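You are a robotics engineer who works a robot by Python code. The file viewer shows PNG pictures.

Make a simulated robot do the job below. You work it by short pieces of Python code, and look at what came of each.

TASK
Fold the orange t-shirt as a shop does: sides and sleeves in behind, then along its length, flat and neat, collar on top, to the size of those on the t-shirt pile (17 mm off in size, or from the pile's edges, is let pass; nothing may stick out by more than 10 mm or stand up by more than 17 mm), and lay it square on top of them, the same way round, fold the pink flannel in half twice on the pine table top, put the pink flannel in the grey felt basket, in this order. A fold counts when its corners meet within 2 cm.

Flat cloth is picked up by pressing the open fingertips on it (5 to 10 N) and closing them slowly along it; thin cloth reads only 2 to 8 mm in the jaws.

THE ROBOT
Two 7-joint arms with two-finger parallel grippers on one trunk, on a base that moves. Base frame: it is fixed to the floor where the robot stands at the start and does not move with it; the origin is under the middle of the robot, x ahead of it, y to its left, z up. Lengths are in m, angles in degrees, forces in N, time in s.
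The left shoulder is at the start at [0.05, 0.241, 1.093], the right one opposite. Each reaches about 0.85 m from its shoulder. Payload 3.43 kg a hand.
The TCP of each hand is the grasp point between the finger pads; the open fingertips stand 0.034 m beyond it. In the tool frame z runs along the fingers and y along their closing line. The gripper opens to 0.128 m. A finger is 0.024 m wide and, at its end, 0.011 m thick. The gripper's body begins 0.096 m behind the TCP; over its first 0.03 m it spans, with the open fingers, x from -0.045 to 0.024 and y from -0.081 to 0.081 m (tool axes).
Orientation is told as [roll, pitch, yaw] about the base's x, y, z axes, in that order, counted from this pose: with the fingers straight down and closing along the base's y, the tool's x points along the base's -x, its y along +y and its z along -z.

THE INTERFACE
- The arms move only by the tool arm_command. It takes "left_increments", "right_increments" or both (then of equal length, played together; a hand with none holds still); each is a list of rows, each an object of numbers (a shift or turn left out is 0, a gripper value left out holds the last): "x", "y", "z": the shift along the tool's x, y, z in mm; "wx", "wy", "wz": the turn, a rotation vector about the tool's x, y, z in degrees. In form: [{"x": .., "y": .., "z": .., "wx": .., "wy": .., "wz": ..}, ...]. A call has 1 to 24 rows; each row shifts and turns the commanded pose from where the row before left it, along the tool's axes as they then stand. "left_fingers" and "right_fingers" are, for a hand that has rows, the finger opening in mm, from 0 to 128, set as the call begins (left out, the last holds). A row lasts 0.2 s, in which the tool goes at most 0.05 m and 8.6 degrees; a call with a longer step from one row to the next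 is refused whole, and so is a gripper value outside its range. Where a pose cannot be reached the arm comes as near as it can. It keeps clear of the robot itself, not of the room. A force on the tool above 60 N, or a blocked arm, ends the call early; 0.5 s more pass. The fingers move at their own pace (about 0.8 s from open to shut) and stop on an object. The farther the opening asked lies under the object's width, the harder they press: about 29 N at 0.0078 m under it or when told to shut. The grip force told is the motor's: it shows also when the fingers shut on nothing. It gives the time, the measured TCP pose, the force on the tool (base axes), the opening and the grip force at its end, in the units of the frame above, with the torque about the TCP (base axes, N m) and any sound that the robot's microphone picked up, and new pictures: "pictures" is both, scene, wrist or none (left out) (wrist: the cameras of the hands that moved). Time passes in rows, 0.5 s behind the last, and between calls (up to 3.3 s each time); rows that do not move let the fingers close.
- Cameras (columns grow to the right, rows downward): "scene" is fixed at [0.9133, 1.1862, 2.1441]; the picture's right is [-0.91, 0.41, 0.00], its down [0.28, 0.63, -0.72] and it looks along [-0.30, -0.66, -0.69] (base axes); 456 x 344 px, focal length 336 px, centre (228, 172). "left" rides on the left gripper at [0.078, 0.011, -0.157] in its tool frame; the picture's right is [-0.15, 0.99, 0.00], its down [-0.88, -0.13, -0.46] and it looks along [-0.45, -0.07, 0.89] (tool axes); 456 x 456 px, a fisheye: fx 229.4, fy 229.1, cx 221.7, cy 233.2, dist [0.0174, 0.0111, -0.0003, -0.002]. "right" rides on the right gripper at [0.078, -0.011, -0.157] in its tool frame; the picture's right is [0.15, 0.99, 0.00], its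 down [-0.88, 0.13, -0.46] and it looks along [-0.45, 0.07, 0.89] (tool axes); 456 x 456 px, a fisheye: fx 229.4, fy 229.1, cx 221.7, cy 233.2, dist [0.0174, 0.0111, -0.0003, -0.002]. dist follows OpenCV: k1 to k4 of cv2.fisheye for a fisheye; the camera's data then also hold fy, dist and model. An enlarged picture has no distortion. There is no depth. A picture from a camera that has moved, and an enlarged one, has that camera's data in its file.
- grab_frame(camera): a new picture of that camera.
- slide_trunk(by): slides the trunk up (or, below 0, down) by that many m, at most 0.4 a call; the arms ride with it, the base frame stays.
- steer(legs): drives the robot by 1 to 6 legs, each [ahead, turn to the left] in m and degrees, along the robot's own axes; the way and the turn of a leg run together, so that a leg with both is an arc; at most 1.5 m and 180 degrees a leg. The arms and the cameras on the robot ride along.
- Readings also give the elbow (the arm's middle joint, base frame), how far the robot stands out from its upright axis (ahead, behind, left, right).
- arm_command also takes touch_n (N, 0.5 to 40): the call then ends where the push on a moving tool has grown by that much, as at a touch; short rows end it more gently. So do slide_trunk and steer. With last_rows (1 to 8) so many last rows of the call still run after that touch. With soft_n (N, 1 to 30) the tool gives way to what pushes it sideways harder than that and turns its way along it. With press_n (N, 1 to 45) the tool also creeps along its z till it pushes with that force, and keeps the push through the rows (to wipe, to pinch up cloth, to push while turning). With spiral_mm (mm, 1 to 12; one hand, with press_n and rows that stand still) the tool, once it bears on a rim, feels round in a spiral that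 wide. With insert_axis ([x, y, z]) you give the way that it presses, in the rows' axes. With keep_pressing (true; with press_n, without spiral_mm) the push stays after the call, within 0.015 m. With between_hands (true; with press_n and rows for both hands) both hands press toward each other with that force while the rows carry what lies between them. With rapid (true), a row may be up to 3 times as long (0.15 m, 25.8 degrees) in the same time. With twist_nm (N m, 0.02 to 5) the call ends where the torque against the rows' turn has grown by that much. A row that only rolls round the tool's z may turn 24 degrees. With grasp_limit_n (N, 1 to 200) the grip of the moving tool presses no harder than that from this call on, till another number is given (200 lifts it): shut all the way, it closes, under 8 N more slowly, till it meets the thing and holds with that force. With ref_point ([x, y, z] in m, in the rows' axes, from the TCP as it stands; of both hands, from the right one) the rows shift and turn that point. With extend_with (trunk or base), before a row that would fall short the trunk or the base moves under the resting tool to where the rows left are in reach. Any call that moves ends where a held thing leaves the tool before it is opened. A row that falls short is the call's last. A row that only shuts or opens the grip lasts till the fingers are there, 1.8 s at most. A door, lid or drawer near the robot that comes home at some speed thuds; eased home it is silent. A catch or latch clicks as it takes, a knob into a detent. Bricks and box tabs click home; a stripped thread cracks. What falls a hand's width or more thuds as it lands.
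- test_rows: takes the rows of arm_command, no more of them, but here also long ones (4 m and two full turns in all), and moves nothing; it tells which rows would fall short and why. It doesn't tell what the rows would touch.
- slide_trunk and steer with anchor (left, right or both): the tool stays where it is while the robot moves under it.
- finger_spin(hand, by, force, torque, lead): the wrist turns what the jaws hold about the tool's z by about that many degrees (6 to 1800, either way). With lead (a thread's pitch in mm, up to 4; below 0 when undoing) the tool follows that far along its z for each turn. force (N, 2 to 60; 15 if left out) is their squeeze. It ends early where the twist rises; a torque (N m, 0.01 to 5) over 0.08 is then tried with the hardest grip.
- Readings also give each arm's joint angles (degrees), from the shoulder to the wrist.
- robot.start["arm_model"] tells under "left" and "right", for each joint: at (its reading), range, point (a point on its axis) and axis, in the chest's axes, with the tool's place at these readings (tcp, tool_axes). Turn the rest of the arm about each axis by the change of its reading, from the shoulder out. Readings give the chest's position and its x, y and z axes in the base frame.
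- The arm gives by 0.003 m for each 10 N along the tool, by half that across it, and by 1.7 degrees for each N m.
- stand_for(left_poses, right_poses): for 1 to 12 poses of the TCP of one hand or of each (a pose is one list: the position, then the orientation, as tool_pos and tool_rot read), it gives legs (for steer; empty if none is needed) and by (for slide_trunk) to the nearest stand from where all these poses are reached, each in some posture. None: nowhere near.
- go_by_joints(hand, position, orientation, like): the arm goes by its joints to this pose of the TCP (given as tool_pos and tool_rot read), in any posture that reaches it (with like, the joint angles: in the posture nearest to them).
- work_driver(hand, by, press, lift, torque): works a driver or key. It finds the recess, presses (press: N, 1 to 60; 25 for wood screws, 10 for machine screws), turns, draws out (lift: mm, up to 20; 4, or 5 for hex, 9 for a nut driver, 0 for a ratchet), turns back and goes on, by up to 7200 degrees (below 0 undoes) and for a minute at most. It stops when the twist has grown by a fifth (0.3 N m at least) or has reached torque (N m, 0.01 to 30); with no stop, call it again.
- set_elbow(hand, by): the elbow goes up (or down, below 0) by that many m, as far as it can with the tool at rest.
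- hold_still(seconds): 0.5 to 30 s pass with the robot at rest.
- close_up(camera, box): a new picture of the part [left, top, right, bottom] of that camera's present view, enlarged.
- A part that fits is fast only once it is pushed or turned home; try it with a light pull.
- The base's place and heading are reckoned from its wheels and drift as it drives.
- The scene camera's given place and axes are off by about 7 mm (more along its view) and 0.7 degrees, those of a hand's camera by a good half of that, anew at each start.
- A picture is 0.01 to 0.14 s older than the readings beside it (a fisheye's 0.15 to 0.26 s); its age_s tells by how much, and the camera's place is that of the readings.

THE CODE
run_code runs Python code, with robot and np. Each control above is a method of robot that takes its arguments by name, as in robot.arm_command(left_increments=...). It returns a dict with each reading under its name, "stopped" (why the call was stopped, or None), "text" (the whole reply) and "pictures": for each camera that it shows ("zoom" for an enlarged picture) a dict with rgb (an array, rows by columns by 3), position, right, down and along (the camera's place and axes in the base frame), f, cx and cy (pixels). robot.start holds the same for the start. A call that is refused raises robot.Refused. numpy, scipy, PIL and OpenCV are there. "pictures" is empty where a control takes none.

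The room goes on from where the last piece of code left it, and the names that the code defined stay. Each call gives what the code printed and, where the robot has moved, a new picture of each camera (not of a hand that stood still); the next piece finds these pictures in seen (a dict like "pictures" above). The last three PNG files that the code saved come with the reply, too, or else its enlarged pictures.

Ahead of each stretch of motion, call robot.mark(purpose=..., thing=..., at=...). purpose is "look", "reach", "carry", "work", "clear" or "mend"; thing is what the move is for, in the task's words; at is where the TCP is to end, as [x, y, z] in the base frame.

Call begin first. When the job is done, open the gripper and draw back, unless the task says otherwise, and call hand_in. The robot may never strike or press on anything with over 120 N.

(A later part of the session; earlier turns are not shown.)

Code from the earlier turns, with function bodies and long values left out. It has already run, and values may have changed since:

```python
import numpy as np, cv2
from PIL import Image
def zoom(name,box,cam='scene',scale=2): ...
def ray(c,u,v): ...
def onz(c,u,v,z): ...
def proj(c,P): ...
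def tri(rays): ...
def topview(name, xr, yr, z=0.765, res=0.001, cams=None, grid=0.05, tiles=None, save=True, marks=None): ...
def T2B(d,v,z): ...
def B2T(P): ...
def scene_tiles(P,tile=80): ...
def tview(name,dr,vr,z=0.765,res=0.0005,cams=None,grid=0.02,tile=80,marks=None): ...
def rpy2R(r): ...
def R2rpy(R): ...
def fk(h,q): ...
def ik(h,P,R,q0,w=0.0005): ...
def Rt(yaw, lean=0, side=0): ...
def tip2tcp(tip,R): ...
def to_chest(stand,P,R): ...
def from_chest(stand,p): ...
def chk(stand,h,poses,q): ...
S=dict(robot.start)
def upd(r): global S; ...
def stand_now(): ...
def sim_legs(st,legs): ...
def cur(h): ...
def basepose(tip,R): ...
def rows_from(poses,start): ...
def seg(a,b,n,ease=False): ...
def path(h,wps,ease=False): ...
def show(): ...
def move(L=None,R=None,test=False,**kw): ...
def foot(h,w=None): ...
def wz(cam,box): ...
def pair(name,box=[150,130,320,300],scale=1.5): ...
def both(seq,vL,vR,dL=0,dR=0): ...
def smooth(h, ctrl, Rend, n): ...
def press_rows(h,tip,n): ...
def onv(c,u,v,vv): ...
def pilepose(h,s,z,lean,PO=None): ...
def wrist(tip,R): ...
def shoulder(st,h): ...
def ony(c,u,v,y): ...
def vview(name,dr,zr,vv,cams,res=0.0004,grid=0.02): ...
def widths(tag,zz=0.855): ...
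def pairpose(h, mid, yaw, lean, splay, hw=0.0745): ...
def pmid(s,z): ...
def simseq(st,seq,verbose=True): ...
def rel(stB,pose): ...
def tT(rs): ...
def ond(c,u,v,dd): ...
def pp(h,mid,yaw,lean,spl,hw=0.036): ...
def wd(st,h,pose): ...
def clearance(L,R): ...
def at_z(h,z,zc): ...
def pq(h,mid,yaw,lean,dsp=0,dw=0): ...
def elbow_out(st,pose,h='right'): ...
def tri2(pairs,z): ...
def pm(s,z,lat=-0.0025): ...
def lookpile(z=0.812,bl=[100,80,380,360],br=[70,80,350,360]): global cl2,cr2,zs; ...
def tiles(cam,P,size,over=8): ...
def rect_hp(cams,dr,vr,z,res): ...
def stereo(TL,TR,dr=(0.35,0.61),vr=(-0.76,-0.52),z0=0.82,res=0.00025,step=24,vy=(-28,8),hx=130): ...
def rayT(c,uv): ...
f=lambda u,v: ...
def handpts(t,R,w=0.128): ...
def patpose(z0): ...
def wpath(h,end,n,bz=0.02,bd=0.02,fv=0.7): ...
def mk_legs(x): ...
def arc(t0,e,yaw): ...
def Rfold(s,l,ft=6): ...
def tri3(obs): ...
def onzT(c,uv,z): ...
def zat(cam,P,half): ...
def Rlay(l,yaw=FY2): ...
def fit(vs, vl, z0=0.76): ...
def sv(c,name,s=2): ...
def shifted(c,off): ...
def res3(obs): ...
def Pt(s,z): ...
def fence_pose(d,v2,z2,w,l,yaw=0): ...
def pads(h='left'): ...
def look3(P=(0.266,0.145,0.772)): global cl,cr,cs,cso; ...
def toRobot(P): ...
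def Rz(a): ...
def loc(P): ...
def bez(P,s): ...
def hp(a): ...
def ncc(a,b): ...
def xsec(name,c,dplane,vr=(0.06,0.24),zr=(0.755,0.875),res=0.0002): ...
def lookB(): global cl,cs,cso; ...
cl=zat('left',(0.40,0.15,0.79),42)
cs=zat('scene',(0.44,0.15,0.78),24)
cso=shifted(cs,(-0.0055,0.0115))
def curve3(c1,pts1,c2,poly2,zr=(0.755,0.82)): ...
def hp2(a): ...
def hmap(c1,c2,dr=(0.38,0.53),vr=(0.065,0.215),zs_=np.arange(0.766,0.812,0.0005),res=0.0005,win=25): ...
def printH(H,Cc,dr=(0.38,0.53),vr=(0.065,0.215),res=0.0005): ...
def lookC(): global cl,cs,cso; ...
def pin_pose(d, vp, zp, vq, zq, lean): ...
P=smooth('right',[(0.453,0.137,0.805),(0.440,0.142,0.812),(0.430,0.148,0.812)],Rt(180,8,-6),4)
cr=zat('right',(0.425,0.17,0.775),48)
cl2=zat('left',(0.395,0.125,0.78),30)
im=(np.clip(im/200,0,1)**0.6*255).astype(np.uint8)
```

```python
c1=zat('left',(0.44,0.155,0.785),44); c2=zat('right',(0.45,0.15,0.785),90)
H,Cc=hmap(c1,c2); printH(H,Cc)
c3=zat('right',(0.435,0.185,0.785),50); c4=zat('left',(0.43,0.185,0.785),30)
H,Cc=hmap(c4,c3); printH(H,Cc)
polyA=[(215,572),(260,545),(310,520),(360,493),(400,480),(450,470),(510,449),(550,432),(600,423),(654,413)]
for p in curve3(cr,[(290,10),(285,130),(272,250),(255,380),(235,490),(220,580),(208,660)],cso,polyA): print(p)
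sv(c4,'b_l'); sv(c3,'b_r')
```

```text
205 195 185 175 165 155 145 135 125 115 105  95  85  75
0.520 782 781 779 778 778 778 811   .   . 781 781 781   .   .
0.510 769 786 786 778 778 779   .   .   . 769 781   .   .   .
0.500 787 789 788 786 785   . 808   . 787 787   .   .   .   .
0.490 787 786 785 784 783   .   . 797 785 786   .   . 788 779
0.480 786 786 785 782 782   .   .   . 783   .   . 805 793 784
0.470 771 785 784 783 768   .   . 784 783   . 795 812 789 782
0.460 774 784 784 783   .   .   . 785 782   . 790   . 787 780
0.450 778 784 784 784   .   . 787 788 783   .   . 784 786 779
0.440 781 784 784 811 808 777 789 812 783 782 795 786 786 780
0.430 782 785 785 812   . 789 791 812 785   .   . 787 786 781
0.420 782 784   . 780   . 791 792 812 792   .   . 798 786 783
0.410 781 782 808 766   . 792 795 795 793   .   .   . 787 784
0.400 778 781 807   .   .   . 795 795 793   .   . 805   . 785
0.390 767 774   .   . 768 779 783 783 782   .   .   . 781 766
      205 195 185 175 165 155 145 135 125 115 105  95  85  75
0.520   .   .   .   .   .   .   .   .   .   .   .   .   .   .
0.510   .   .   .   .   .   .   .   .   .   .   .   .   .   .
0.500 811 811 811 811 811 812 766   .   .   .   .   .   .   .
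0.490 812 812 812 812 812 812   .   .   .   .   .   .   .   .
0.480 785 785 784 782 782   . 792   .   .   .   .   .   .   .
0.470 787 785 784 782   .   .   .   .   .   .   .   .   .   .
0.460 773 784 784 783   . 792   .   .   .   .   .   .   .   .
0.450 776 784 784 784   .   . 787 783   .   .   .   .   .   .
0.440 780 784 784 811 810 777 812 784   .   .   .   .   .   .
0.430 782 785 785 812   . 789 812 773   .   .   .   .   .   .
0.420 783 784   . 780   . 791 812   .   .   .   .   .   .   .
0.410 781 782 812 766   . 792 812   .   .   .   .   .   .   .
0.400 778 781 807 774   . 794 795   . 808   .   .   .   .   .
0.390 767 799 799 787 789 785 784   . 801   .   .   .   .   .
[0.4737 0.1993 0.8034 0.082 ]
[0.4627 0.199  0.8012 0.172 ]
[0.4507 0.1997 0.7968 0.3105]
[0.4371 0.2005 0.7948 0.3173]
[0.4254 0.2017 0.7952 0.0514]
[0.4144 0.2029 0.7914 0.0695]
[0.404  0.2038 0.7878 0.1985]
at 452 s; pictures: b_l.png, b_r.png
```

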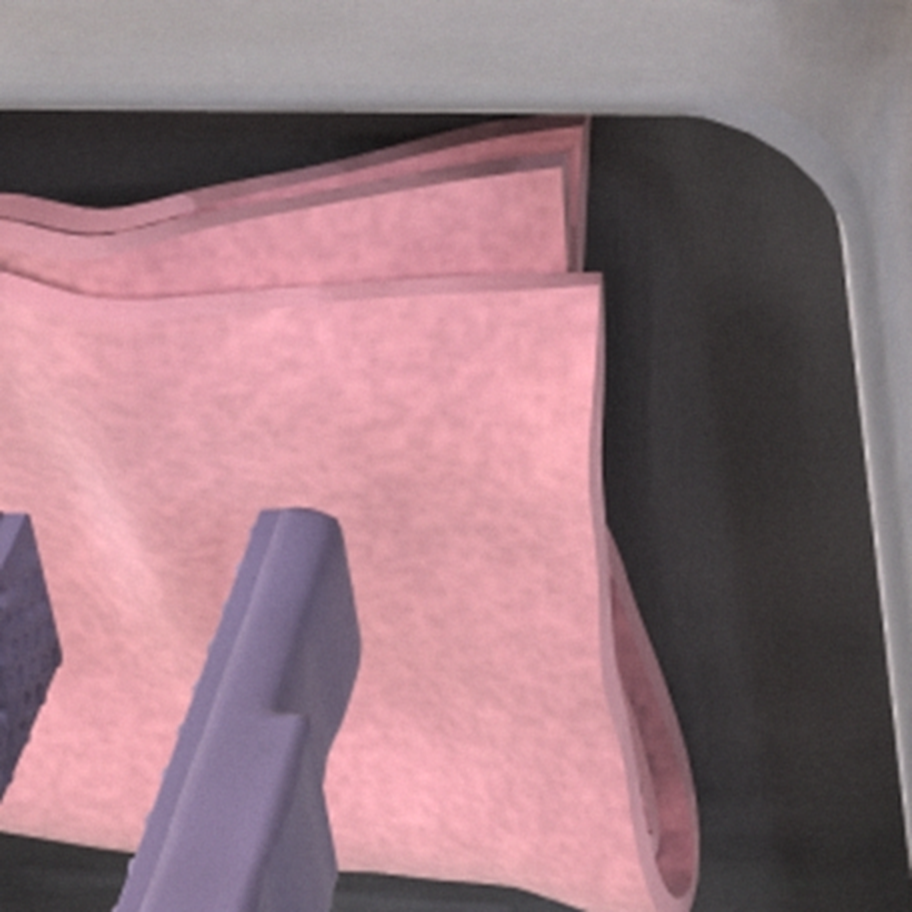

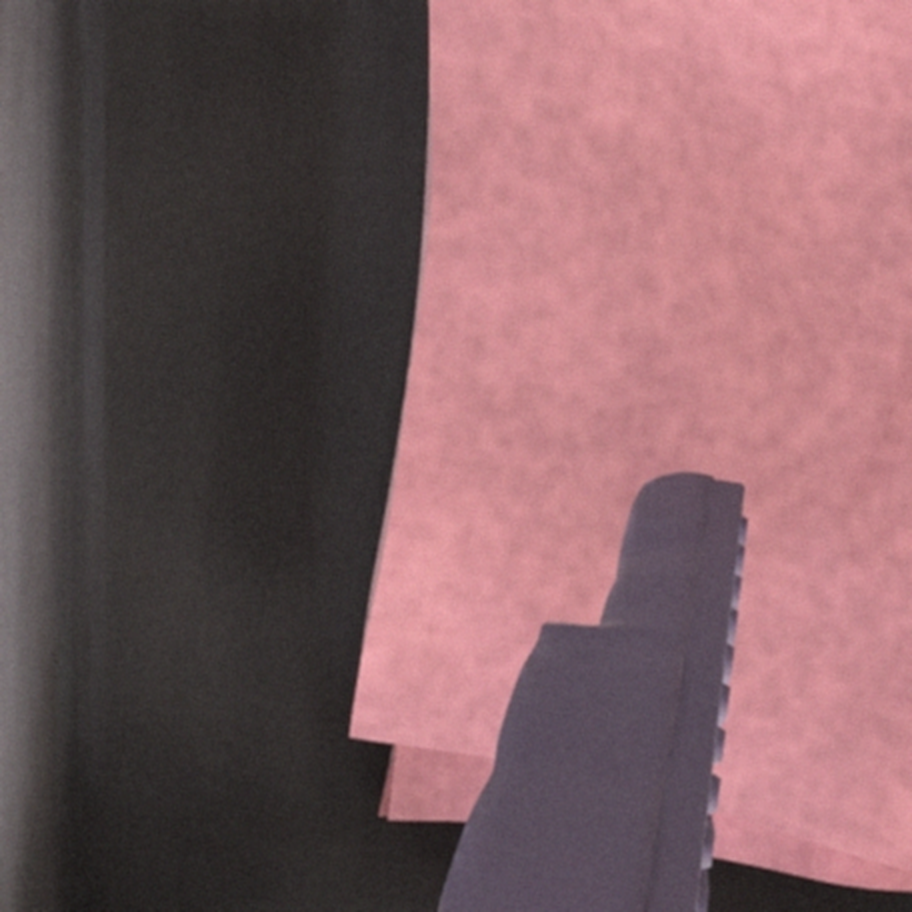

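```python
for uv,z in [((255,410),0.773),((330,392),0.765),((400,405),0.766),((440,435),0.772),((132,462),0.783),((580,470),0.785)]:
    print(uv,np.round(onzT(cl2,uv,z),4))
for uv in [(838,215),(860,400),(880,600),(905,850)]:
    print('rim',np.round(onzT(c4,uv,0.816),4))
for uv in [(52,100),(52,400),(50,600)]:
    print('rim r',np.round(onzT(c3,uv,0.816),4))
for uv in [(105,100),(100,400)]:
    print('foot r',np.round(onzT(c3,uv,0.766),4))
c5=zat('right',(0.42,0.235,0.80),60)
im=c5['rgb'].astype(float); im=(np.clip(im/200,0,1)**0.6*255).astype(np.uint8); Image.fromarray(im).resize((912,912),Image.LANCZOS).save('b_r.png')
for v in (0.23,0.235,0.24,0.245):
    print(v,np.round(2*proj(c5,np.array([T2B(0.42,v,0.816),T2B(0.42,v,0.765)]))))
```

```text
(255, 410) [0.3914 0.0883 0.773 ]
(330, 392) [0.3939 0.0957 0.765 ]
(400, 405) [0.3949 0.1065 0.766 ]
(440, 435) [0.3951 0.1147 0.772 ]
(132, 462) [0.3935 0.0732 0.783 ]
(580, 470) [0.3898 0.1408 0.785 ]
rim [0.36   0.2432 0.816 ]
rim [0.3862 0.2442 0.816 ]
rim [0.4175 0.2449 0.816 ]
rim [0.4618 0.246  0.816 ]
rim r [0.4718 0.2317 0.816 ]
rim r [0.4446 0.2313 0.816 ]
rim r [0.4249 0.2312 0.816 ]
foot r [0.4704 0.2378 0.766 ]
foot r [0.436  0.2376 0.766 ]
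0.23 [[580. 519.]
 [651. 438.]]
0.235 [[542. 515.]
 [621. 435.]]
0.24 [[504. 511.]
 [591. 432.]]
0.245 [[466. 507.]
 [561. 428.]]
at 452 s; pictures: b_r.png
```

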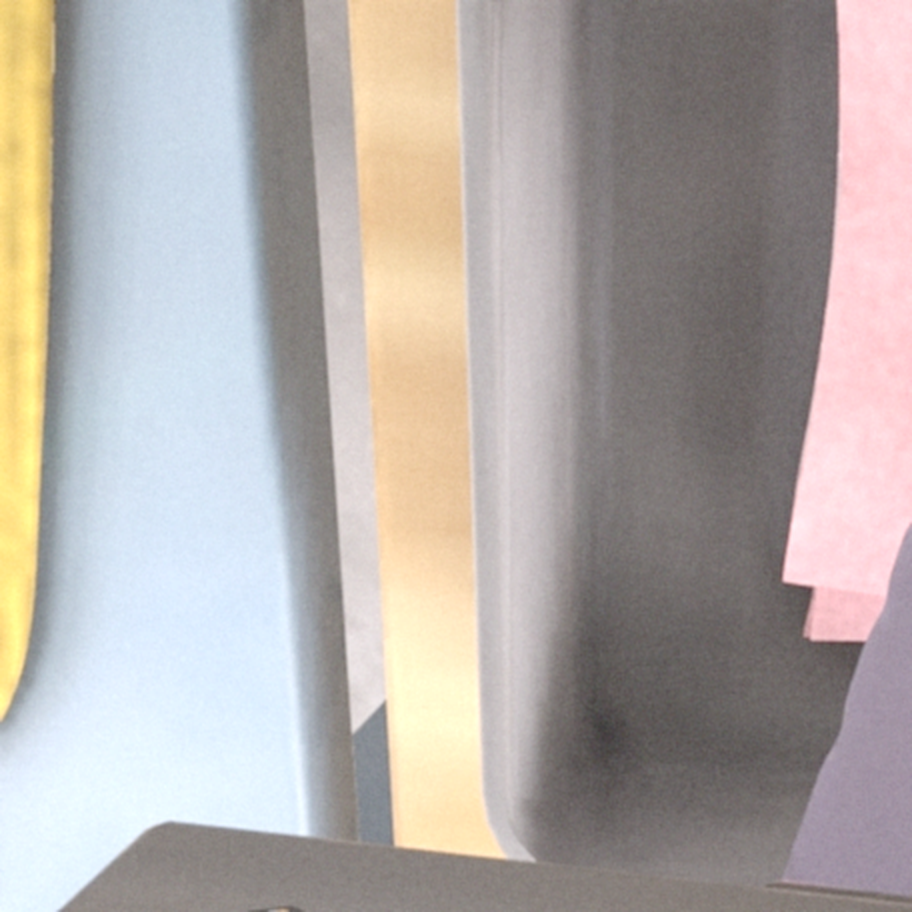

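```python
DM=0.420
t,R,w,s=pin_pose(DM,0.101,0.7820,0.208,0.7682,8); print(t,w,s,wd(stand_now(),'right',(t,R)))
robot.mark(purpose='mend',thing='pink flannel',at=basepose(t,R)[0])
P=path('right',[(t+[0.002,0,0.034],R,2),(t+[0,0,0.026],R,1),(t+[0,0,0.007],R,2),(t,R,2)])
P+= [P[-1]]*2
move(R=P,test=True)
move(R=P,right_fingers=w*1000)
def lookD(name='a'):
    global cl,cs,cso,cr
    cl=zat('left',(0.41,0.155,0.785),40); sv(cl,name+'_l')
    cs=zat('scene',(0.43,0.165,0.78),19); cso=shifted(cs,(-0.0055,0.0115))
    im=(np.clip(cs['rgb']/230.,0,1)**0.8*255).astype(np.uint8); Image.fromarray(im).resize((912,688),Image.LANCZOS).save(name+'_s.png')
    cr=zat('right',(0.42,0.18,0.775),55); sv(cr,name+'_r')
def tips(h='right'):
    t,R=cur(h); w=S[h+'_gripper_width']; y=R[:,1]*np.sign(R[1,1]); print('pads',np.round(t-y*w/2,4),np.round(t+y*w/2,4))
tips(); lookD()
```

```text
[0.42   0.1545 0.7751] 0.10788623637888198 -7.348981235258852 0.5790380393367185
every row is in reach
["right joints allow a turn about the tool's z of: [300.0, -50.0]", 'stops so far: 1']
left tip [0.2621 0.2504 0.955 ] rpy [-17.5 -15.2   5. ] w 0.1096 gf 0.1 F [0.3, 0.5, 1.2] q [86.0, 0.4, -81.5, 62.1, 89.7, -73.7, 29.0] elb [-0.088  0.443  1.177]
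right tip [0.4197 0.1537 0.7753] rpy [   7.5    7.8 -178.9] w 0.108 gf 0.0 F [1.1, -0.5, 1.6] q [71.4, 23.1, -82.1, 45.4, 66.6, -80.4, -122.1] elb [ 0.204 -0.044  1.105]
stand [-0.262  0.058 33.9    1.196] clock 453.9
pads [0.4197 0.1002 0.7823] [0.4196 0.2072 0.7683]
at 454 s; pictures: scene, right, a_l.png, a_s.png, a_r.png
```

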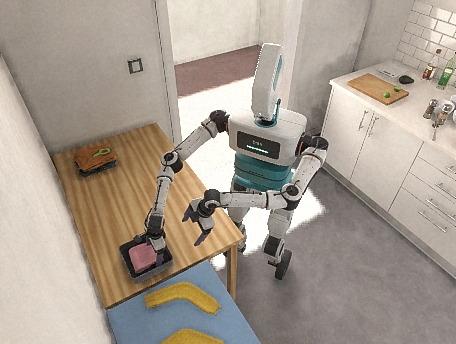

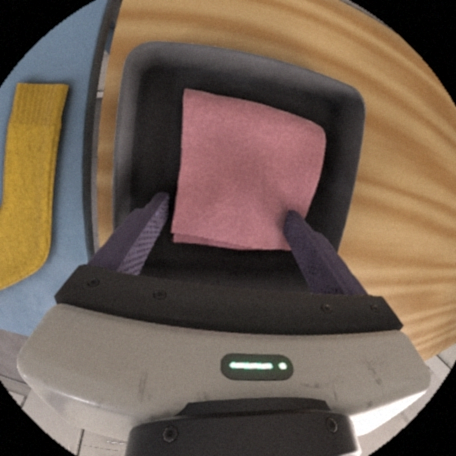

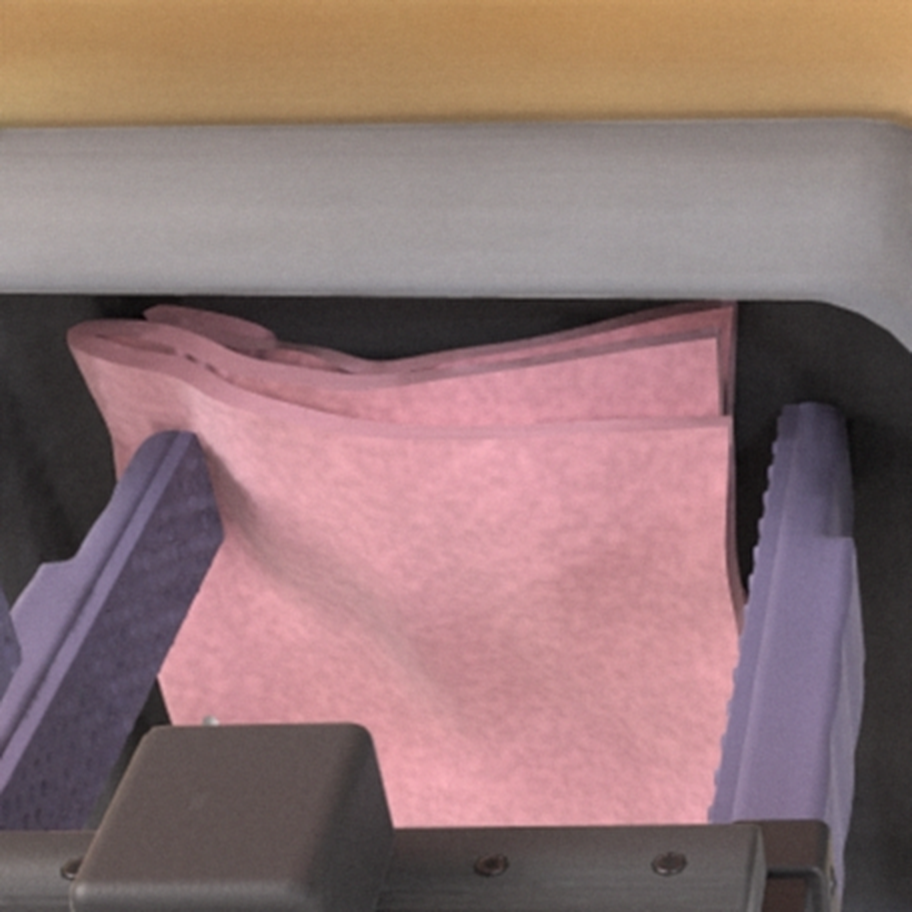

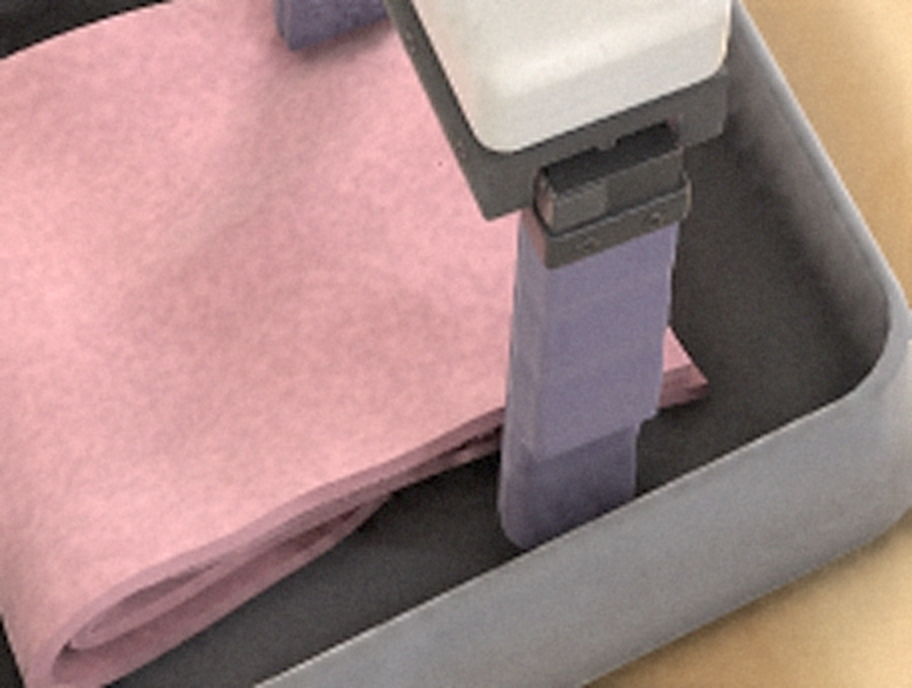

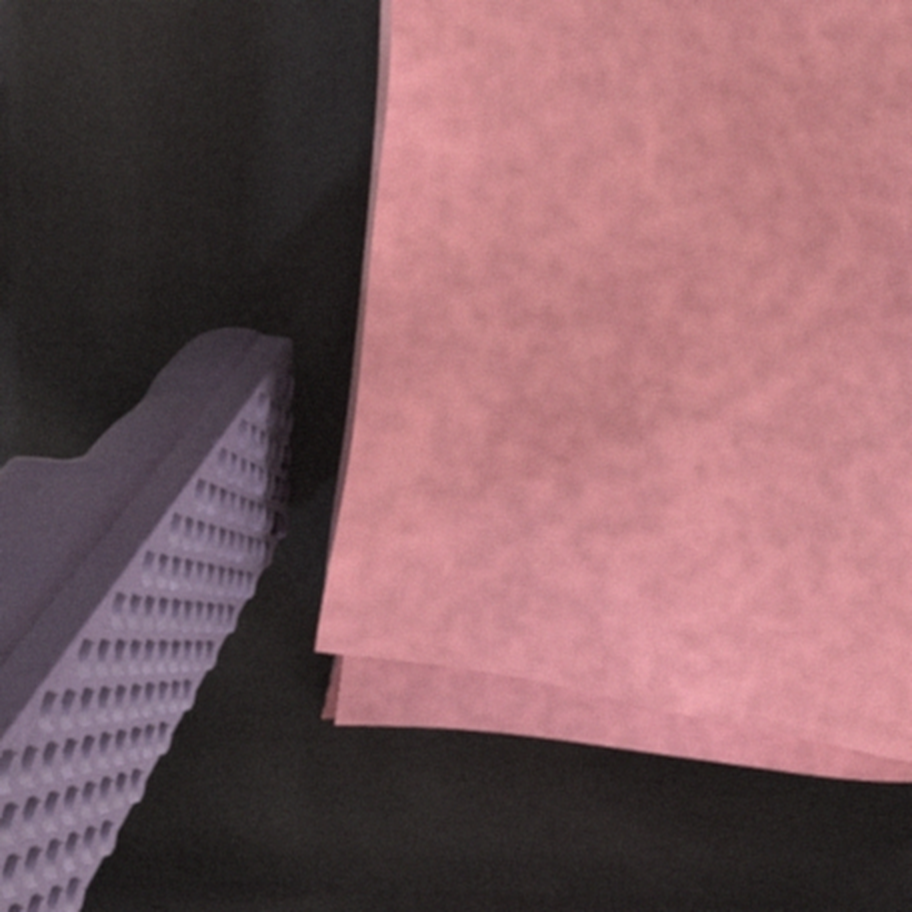

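```python
def pinstep(vq,zq,vp=0.1005,zp=0.7818,d=None,n=2,lean=8,**kw):
    t,R,w,s=pin_pose(DM if d is None else d,vp,zp,vq,zq,lean)
    P=path('right',[(t,R,n)])
    r=upd(robot.arm_command(right_increments=rows_from(P,cur('right')),right_fingers=float(w*1000),**kw))
    if r['stopped']: print('STOPPED',r['stopped'])
    tips(); print('F',S['right_contact_force'],'w',S['right_gripper_width'],'gf',S['right_grip_force'])
robot.mark(purpose='mend',thing='pink flannel',at=basepose(*pin_pose(DM,0.1005,0.7818,0.176,0.773,8)[:2])[0])
pinstep(0.1955,0.7688)
pinstep(0.185,0.7730)
lookD()
```

```text
pads [0.4195 0.102  0.7819] [0.4194 0.1946 0.7693]
F [-0.1, 0.3, 1.4] w 0.0934 gf 0.1
pads [0.42   0.102  0.7823] [0.4199 0.1842 0.7736]
F [-0.3, 0.7, 1.5] w 0.0826 gf 0.0
at 456 s; pictures: scene, right, a_l.png, a_s.png, a_r.png
```

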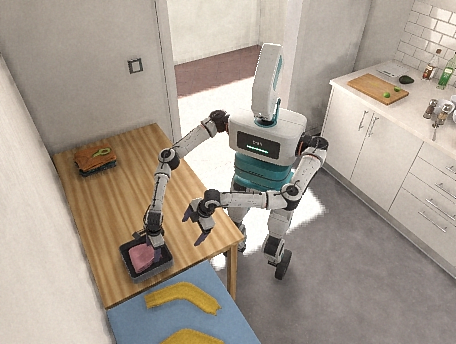

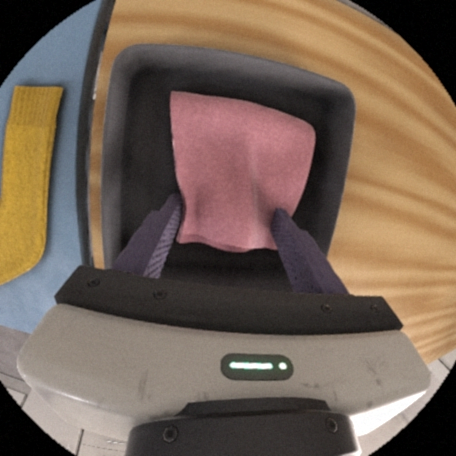

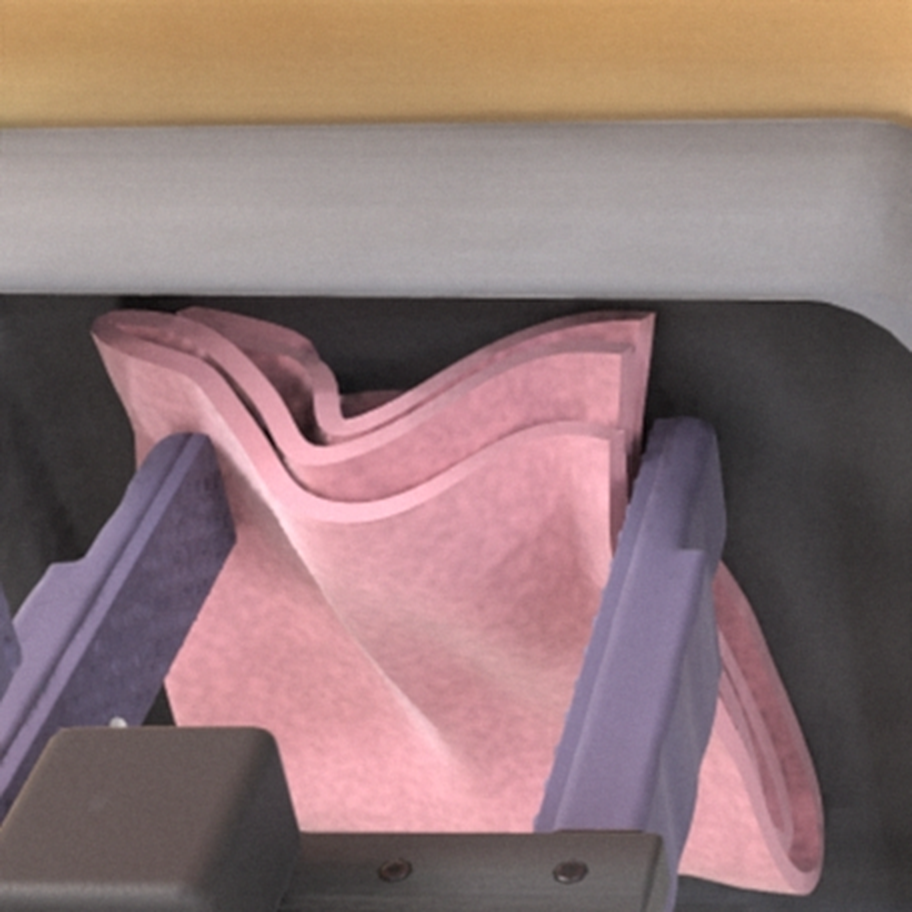

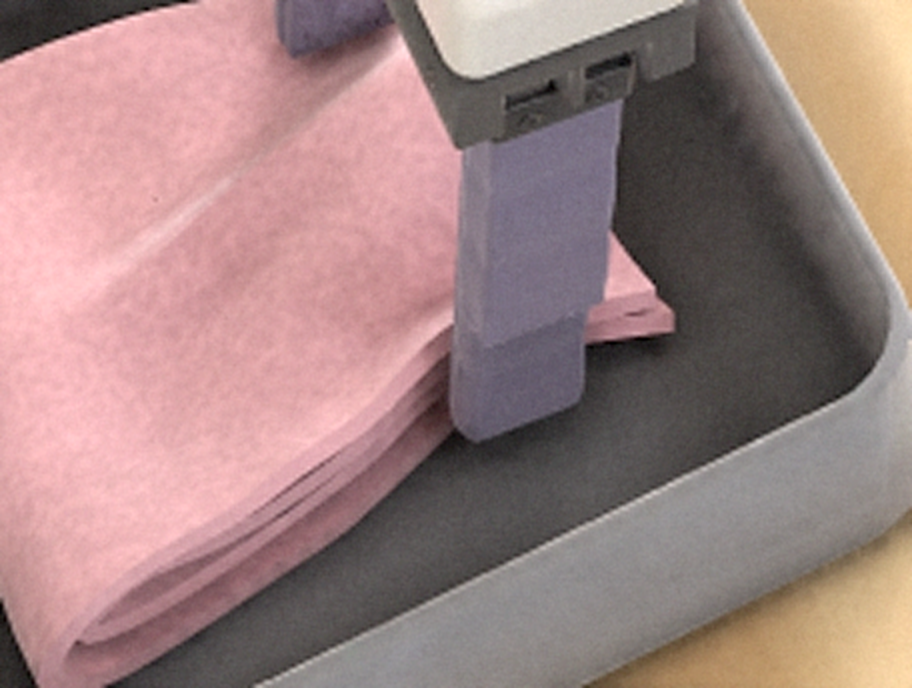

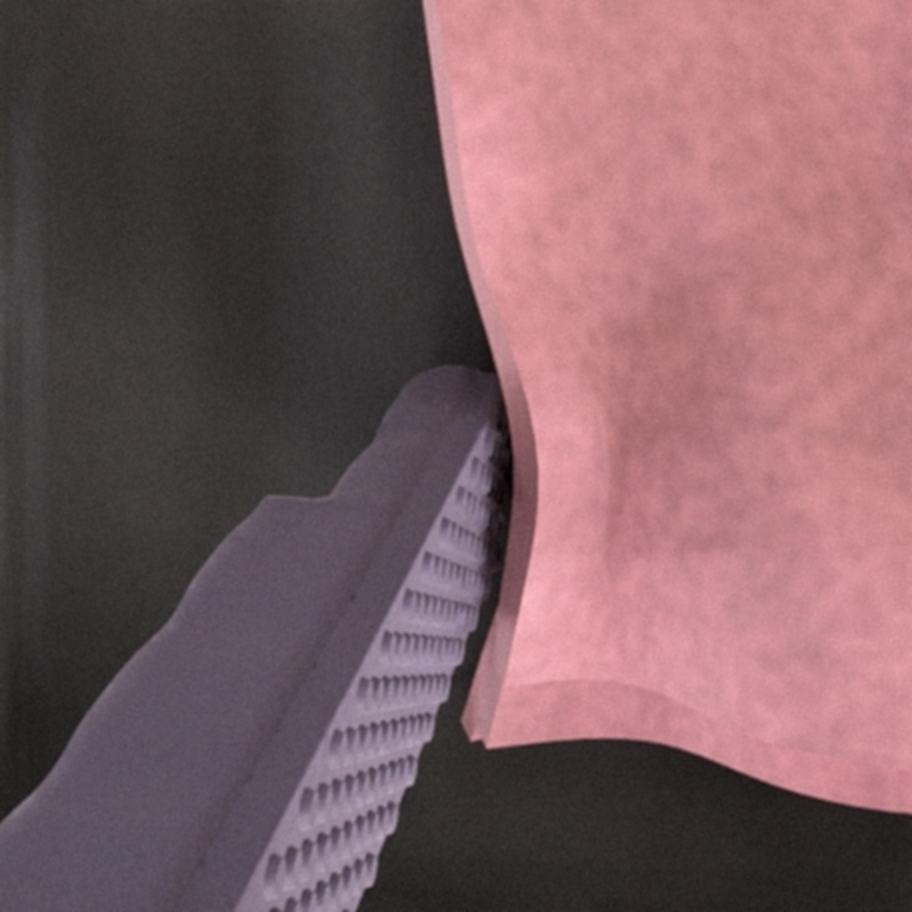

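```python
for uv in [(200,625),(280,576),(340,540),(380,500),(420,460),(450,432),(590,342),(675,333)]:
    print(uv,np.round(onzT(cso,uv,0.7645)+[0,0.007,0],4))
# bias check with the fingertip
t,R=cur('right'); w=S['right_gripper_width']; y=R[:,1]*np.sign(R[1,1]); x=R[:,0]*np.sign(R[0,0])
for a in (-0.012,0.012):
    for b in (0.0,0.011):
        P=t+y*(w/2+b)+x*a; print(a,b,np.round(P,4),np.round(2*proj(cso,np.array([T2B(*P)]))[0]),np.round(2*proj(cl,np.array([T2B(*P)]))[0]),np.round(2*proj(cr,np.array([T2B(*P)]))[0]))
for uv in [(722,565),(750,610),(775,670),(800,730)]:
    print(np.round(onzT(cl,uv,0.768),4))
for uv in [(345,397),(380,392),(410,390)]:
    print('Dnear',np.round(onzT(cl,uv,0.765),4),np.round(onzT(cl,uv,0.78),4))
print('C',res3([(cl,(654,314)),(cr,(462,720))]))
c4=zat('left',(0.395,0.13,0.78),22); im=(np.clip(c4['rgb']/230.,0,1)**0.7*255).astype(np.uint8); Image.fromarray(im).resize((912,912),Image.LANCZOS).save('b_l.png')
```

```text
(200, 625) [0.4888 0.2007 0.7645]
(280, 576) [0.4718 0.1988 0.7645]
(340, 540) [0.4591 0.1974 0.7645]
(380, 500) [0.4492 0.1932 0.7645]
(420, 460) [0.4392 0.189  0.7645]
(450, 432) [0.4318 0.1862 0.7645]
(590, 342) [0.4005 0.1816 0.7645]
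(675, 333) [0.3853 0.1884 0.7645]
-0.012 0.0 [0.408  0.184  0.7719] [567. 374.] [650. 425.] [497. 576.]
-0.012 0.011 [0.408  0.1949 0.7707] [590. 420.] [712. 424.] [405. 563.]
0.012 0.0 [0.4318 0.1844 0.7753] [451. 422.] [665. 539.] [510. 386.]
0.012 0.011 [0.4318 0.1953 0.7741] [474. 468.] [724. 538.] [414. 372.]
[0.4439 0.1921 0.768 ]
[0.4549 0.1963 0.768 ]
[0.4704 0.1996 0.768 ]
[0.4865 0.203  0.768 ]
Dnear [0.4106 0.1227 0.765 ] [0.3985 0.1307 0.78  ]
Dnear [0.409  0.1301 0.765 ] [0.3969 0.1378 0.78  ]
Dnear [0.4082 0.1362 0.765 ] [0.3962 0.1436 0.78  ]
C (array([0.3871, 0.1865, 0.7673]), array([0.0002, 0.0002]))
at 456 s; pictures: b_l.png
```

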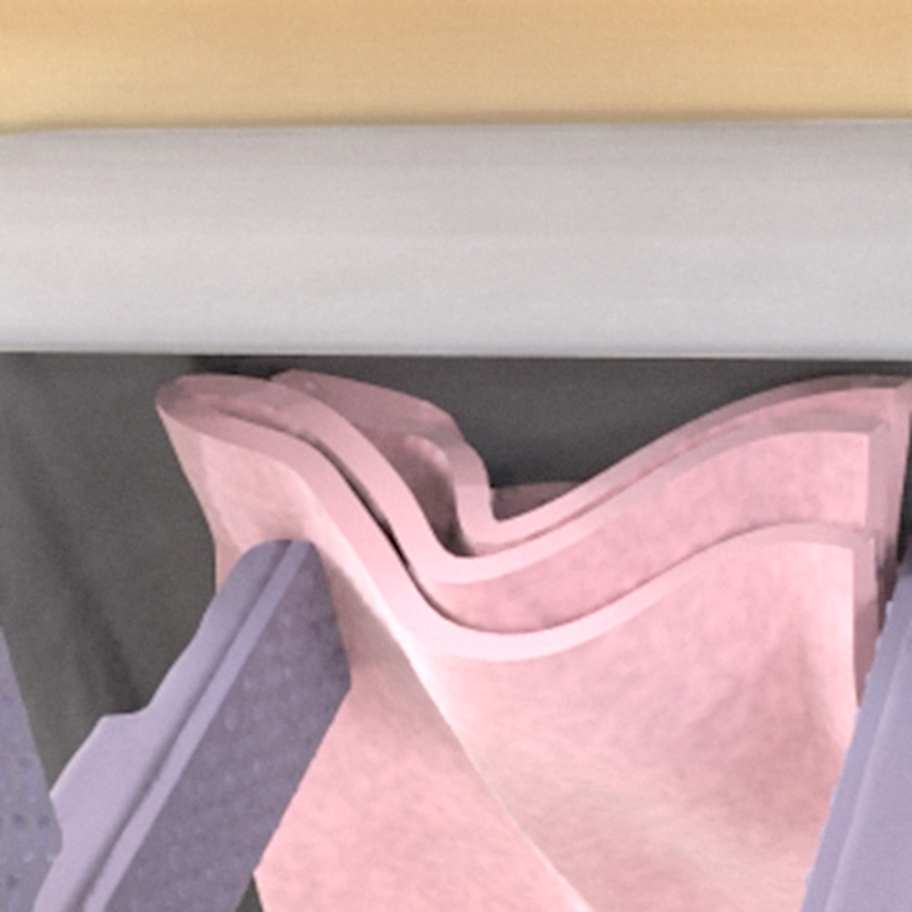

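```python
pinstep(0.1728,0.7745,vp=0.1005,zp=0.7822)
lookD()
```

```text
pads [0.4201 0.1008 0.7818] [0.4205 0.1728 0.7741]
F [-0.1, -0.1, 0.6] w 0.0724 gf 0.1
at 457 s; pictures: scene, right, a_l.png, a_s.png, a_r.png
```

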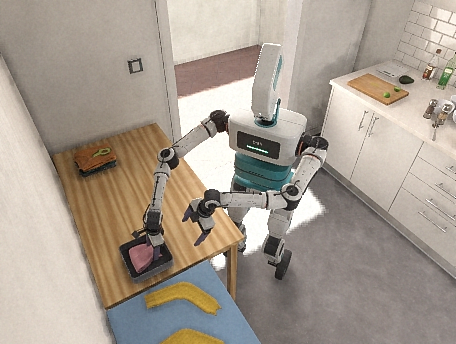

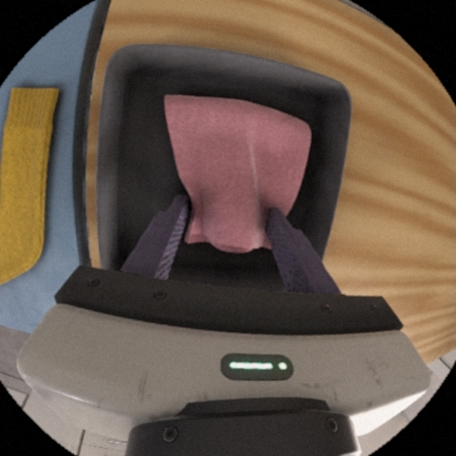

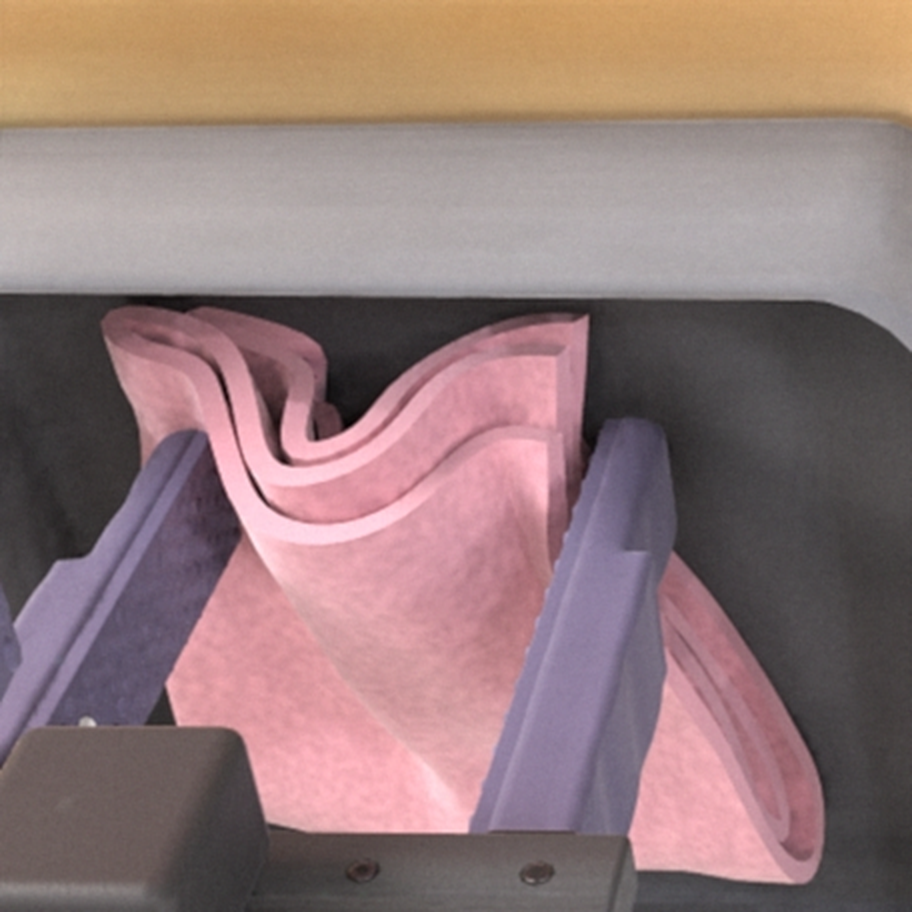

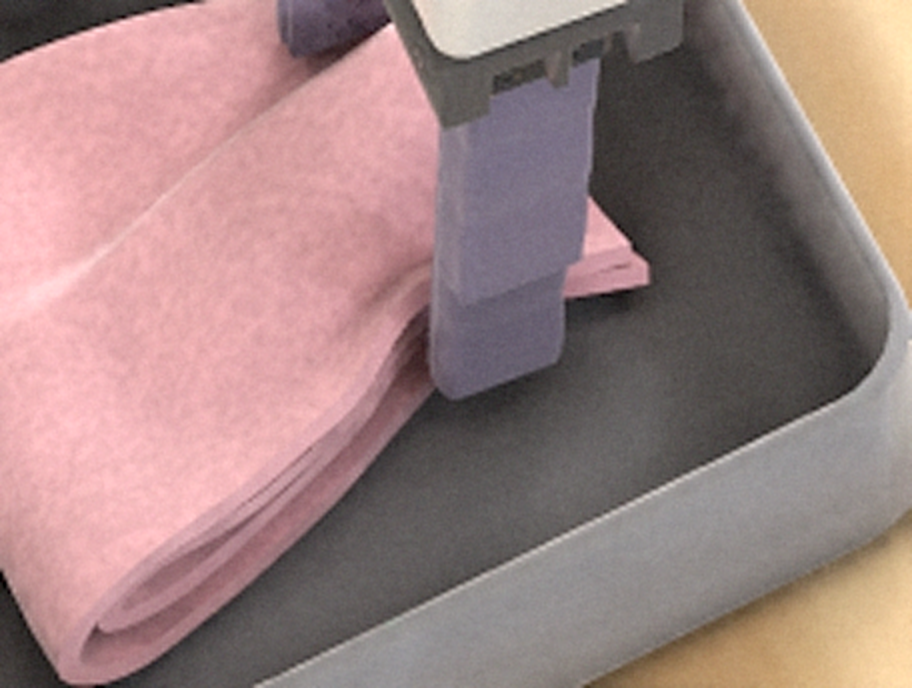

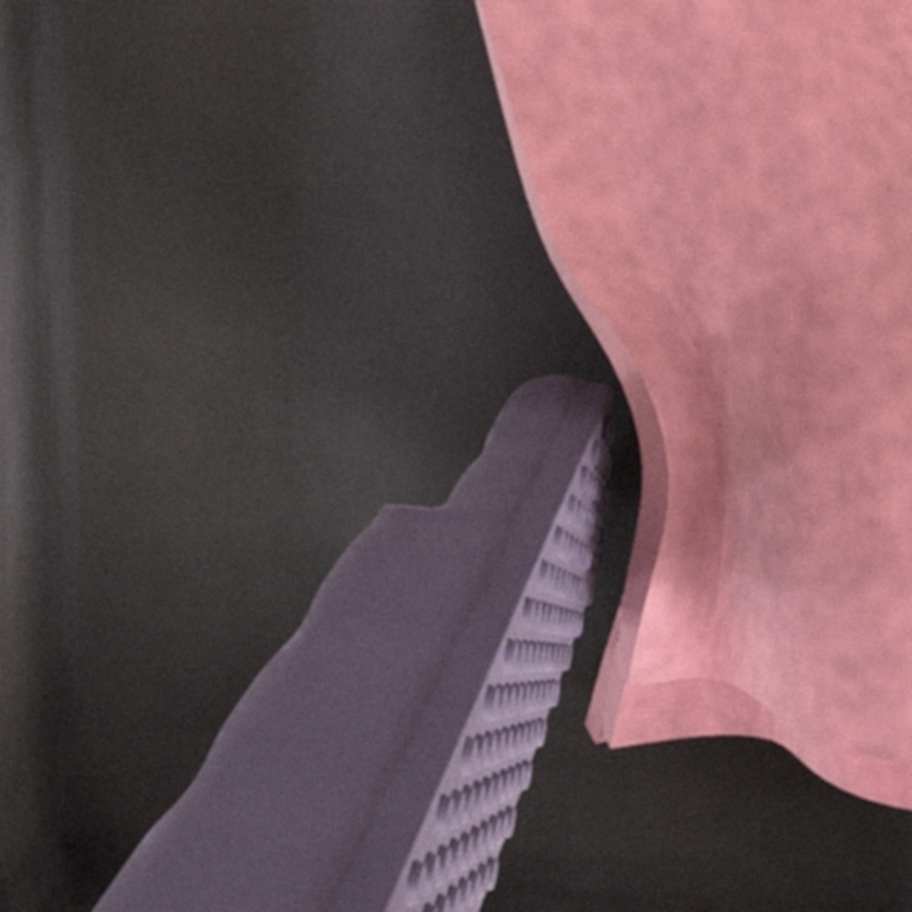

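```python
c6=zat('scene',(0.44,0.175,0.775),10); c6o=shifted(c6,(-0.0055,0.0115))
im=(np.clip(c6['rgb']/210.,0,1)**0.75*255).astype(np.uint8); Image.fromarray(im).resize((912,688),Image.LANCZOS).save('b_s.png')
for uv in [(200,628),(260,572),(320,520),(360,478),(400,430),(435,392),(566,299),(648,285)]:
    P=onzT(cso,uv,0.7645)+[0,0.006,0]; print(uv,np.round(P,4),np.round(2*proj(cr,np.array([T2B(*(P+[0,0,0.003]))]))[0]))
for uv in [(675,553),(705,590),(745,650),(785,720)]:
    print(np.round(onzT(cl,uv,0.768),4),np.round(onzT(cl,uv,0.772),4))
for uv in [(480,10),(510,130),(535,220),(570,290),(610,345),(640,440),(635,550),(615,630),(585,722)]:
    print('A',np.round(onzT(cr,uv,0.786),4),np.round(onzT(cr,uv,0.768),4))
print('C',res3([(cl,(588,316)),(cr,(585,722))]))
c7=zat('right',(0.425,0.172,0.772),30); im=(np.clip(c7['rgb']/210.,0,1)**0.6*255).astype(np.uint8); Image.fromarray(im).resize((912,912),Image.LANCZOS).save('b_r.png')
c4=zat('left',(0.405,0.155,0.78),22); im=(np.clip(c4['rgb']/230.,0,1)**0.7*255).astype(np.uint8); Image.fromarray(im).resize((912,912),Image.LANCZOS).save('b_l.png')
```

```text
(200, 628) [0.4891 0.2004 0.7645] [ 405. -172.]
(260, 572) [0.4748 0.1949 0.7645] [449. -23.]
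(320, 520) [0.4608 0.1903 0.7645] [484. 116.]
(360, 478) [0.4507 0.1857 0.7645] [519. 212.]
(400, 430) [0.44   0.1797 0.7645] [563. 310.]
(435, 392) [0.431  0.1753 0.7645] [594. 390.]
(566, 299) [0.4008 0.1691 0.7645] [623. 631.]
(648, 285) [0.3856 0.1745 0.7645] [570. 738.]
[0.4417 0.1833 0.768 ] [0.4381 0.1847 0.772 ]
[0.4506 0.188  0.768 ] [0.4469 0.1894 0.772 ]
[0.4657 0.1942 0.768 ] [0.4618 0.1955 0.772 ]
[0.4841 0.2003 0.768 ] [0.4799 0.2015 0.772 ]
A [0.4717 0.1899 0.786 ] [0.4719 0.1914 0.768 ]
A [0.4605 0.1861 0.786 ] [0.4596 0.1872 0.768 ]
A [0.4518 0.1829 0.786 ] [0.45   0.1837 0.768 ]
A [0.445  0.1787 0.786 ] [0.4426 0.1791 0.768 ]
A [0.4396 0.1739 0.786 ] [0.4367 0.1739 0.768 ]
A [0.4295 0.1697 0.786 ] [0.4256 0.1693 0.768 ]
A [0.4168 0.1691 0.786 ] [0.4117 0.1686 0.768 ]
A [0.407  0.1705 0.786 ] [0.401  0.1701 0.768 ]
A [0.3953 0.1729 0.786 ] [0.3882 0.1728 0.768 ]
C (array([0.3881, 0.1735, 0.767 ]), array([0.0008, 0.0008]))
at 457 s; pictures: b_s.png, b_r.png, b_l.png
```

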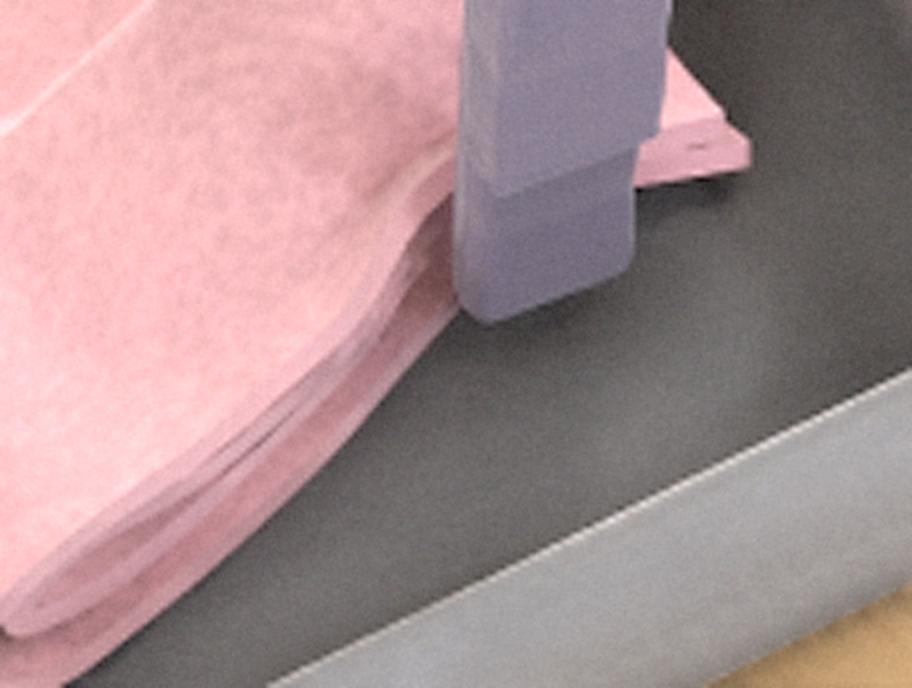

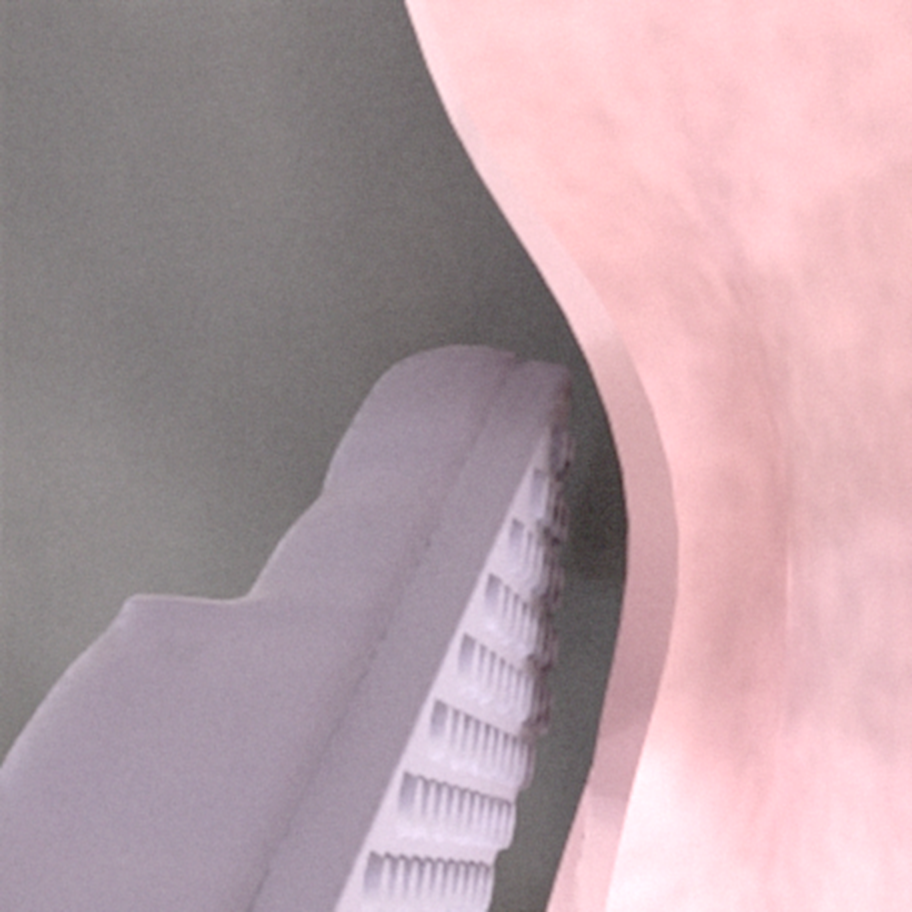

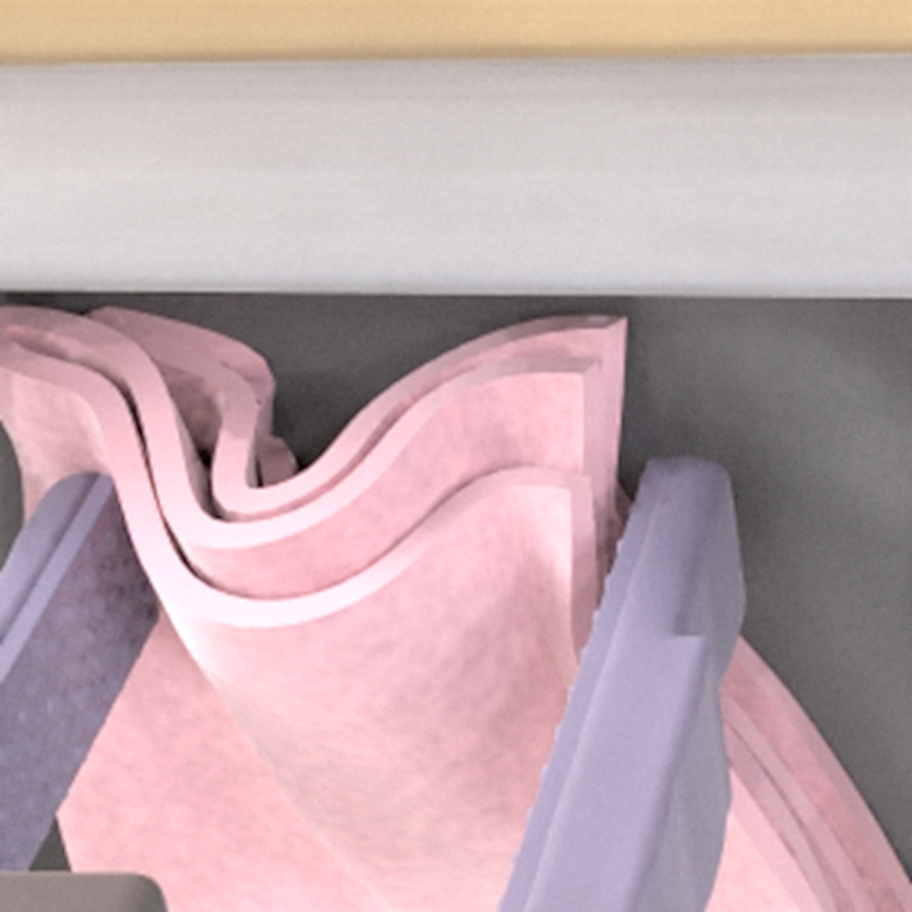

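```python
print(np.round(onzT(c4,(620,488),0.7645),4),np.round(onzT(c4,(620,488),0.768),4))
robot.mark(purpose='mend',thing='pink flannel',at=basepose(*pin_pose(DM,0.1005,0.782,0.160,0.786,8)[:2])[0])
pinstep(0.1690,0.7815,vp=0.1005,zp=0.782)
lookD()
```

```text
[0.4185 0.1679 0.7645] [0.4156 0.1693 0.768 ]
pads [0.42   0.1009 0.7818] [0.42   0.1682 0.7812]
F [-0.7, -0.1, 0.6] w 0.0673 gf 0.0
at 457 s; pictures: scene, right, a_l.png, a_s.png, a_r.png
```

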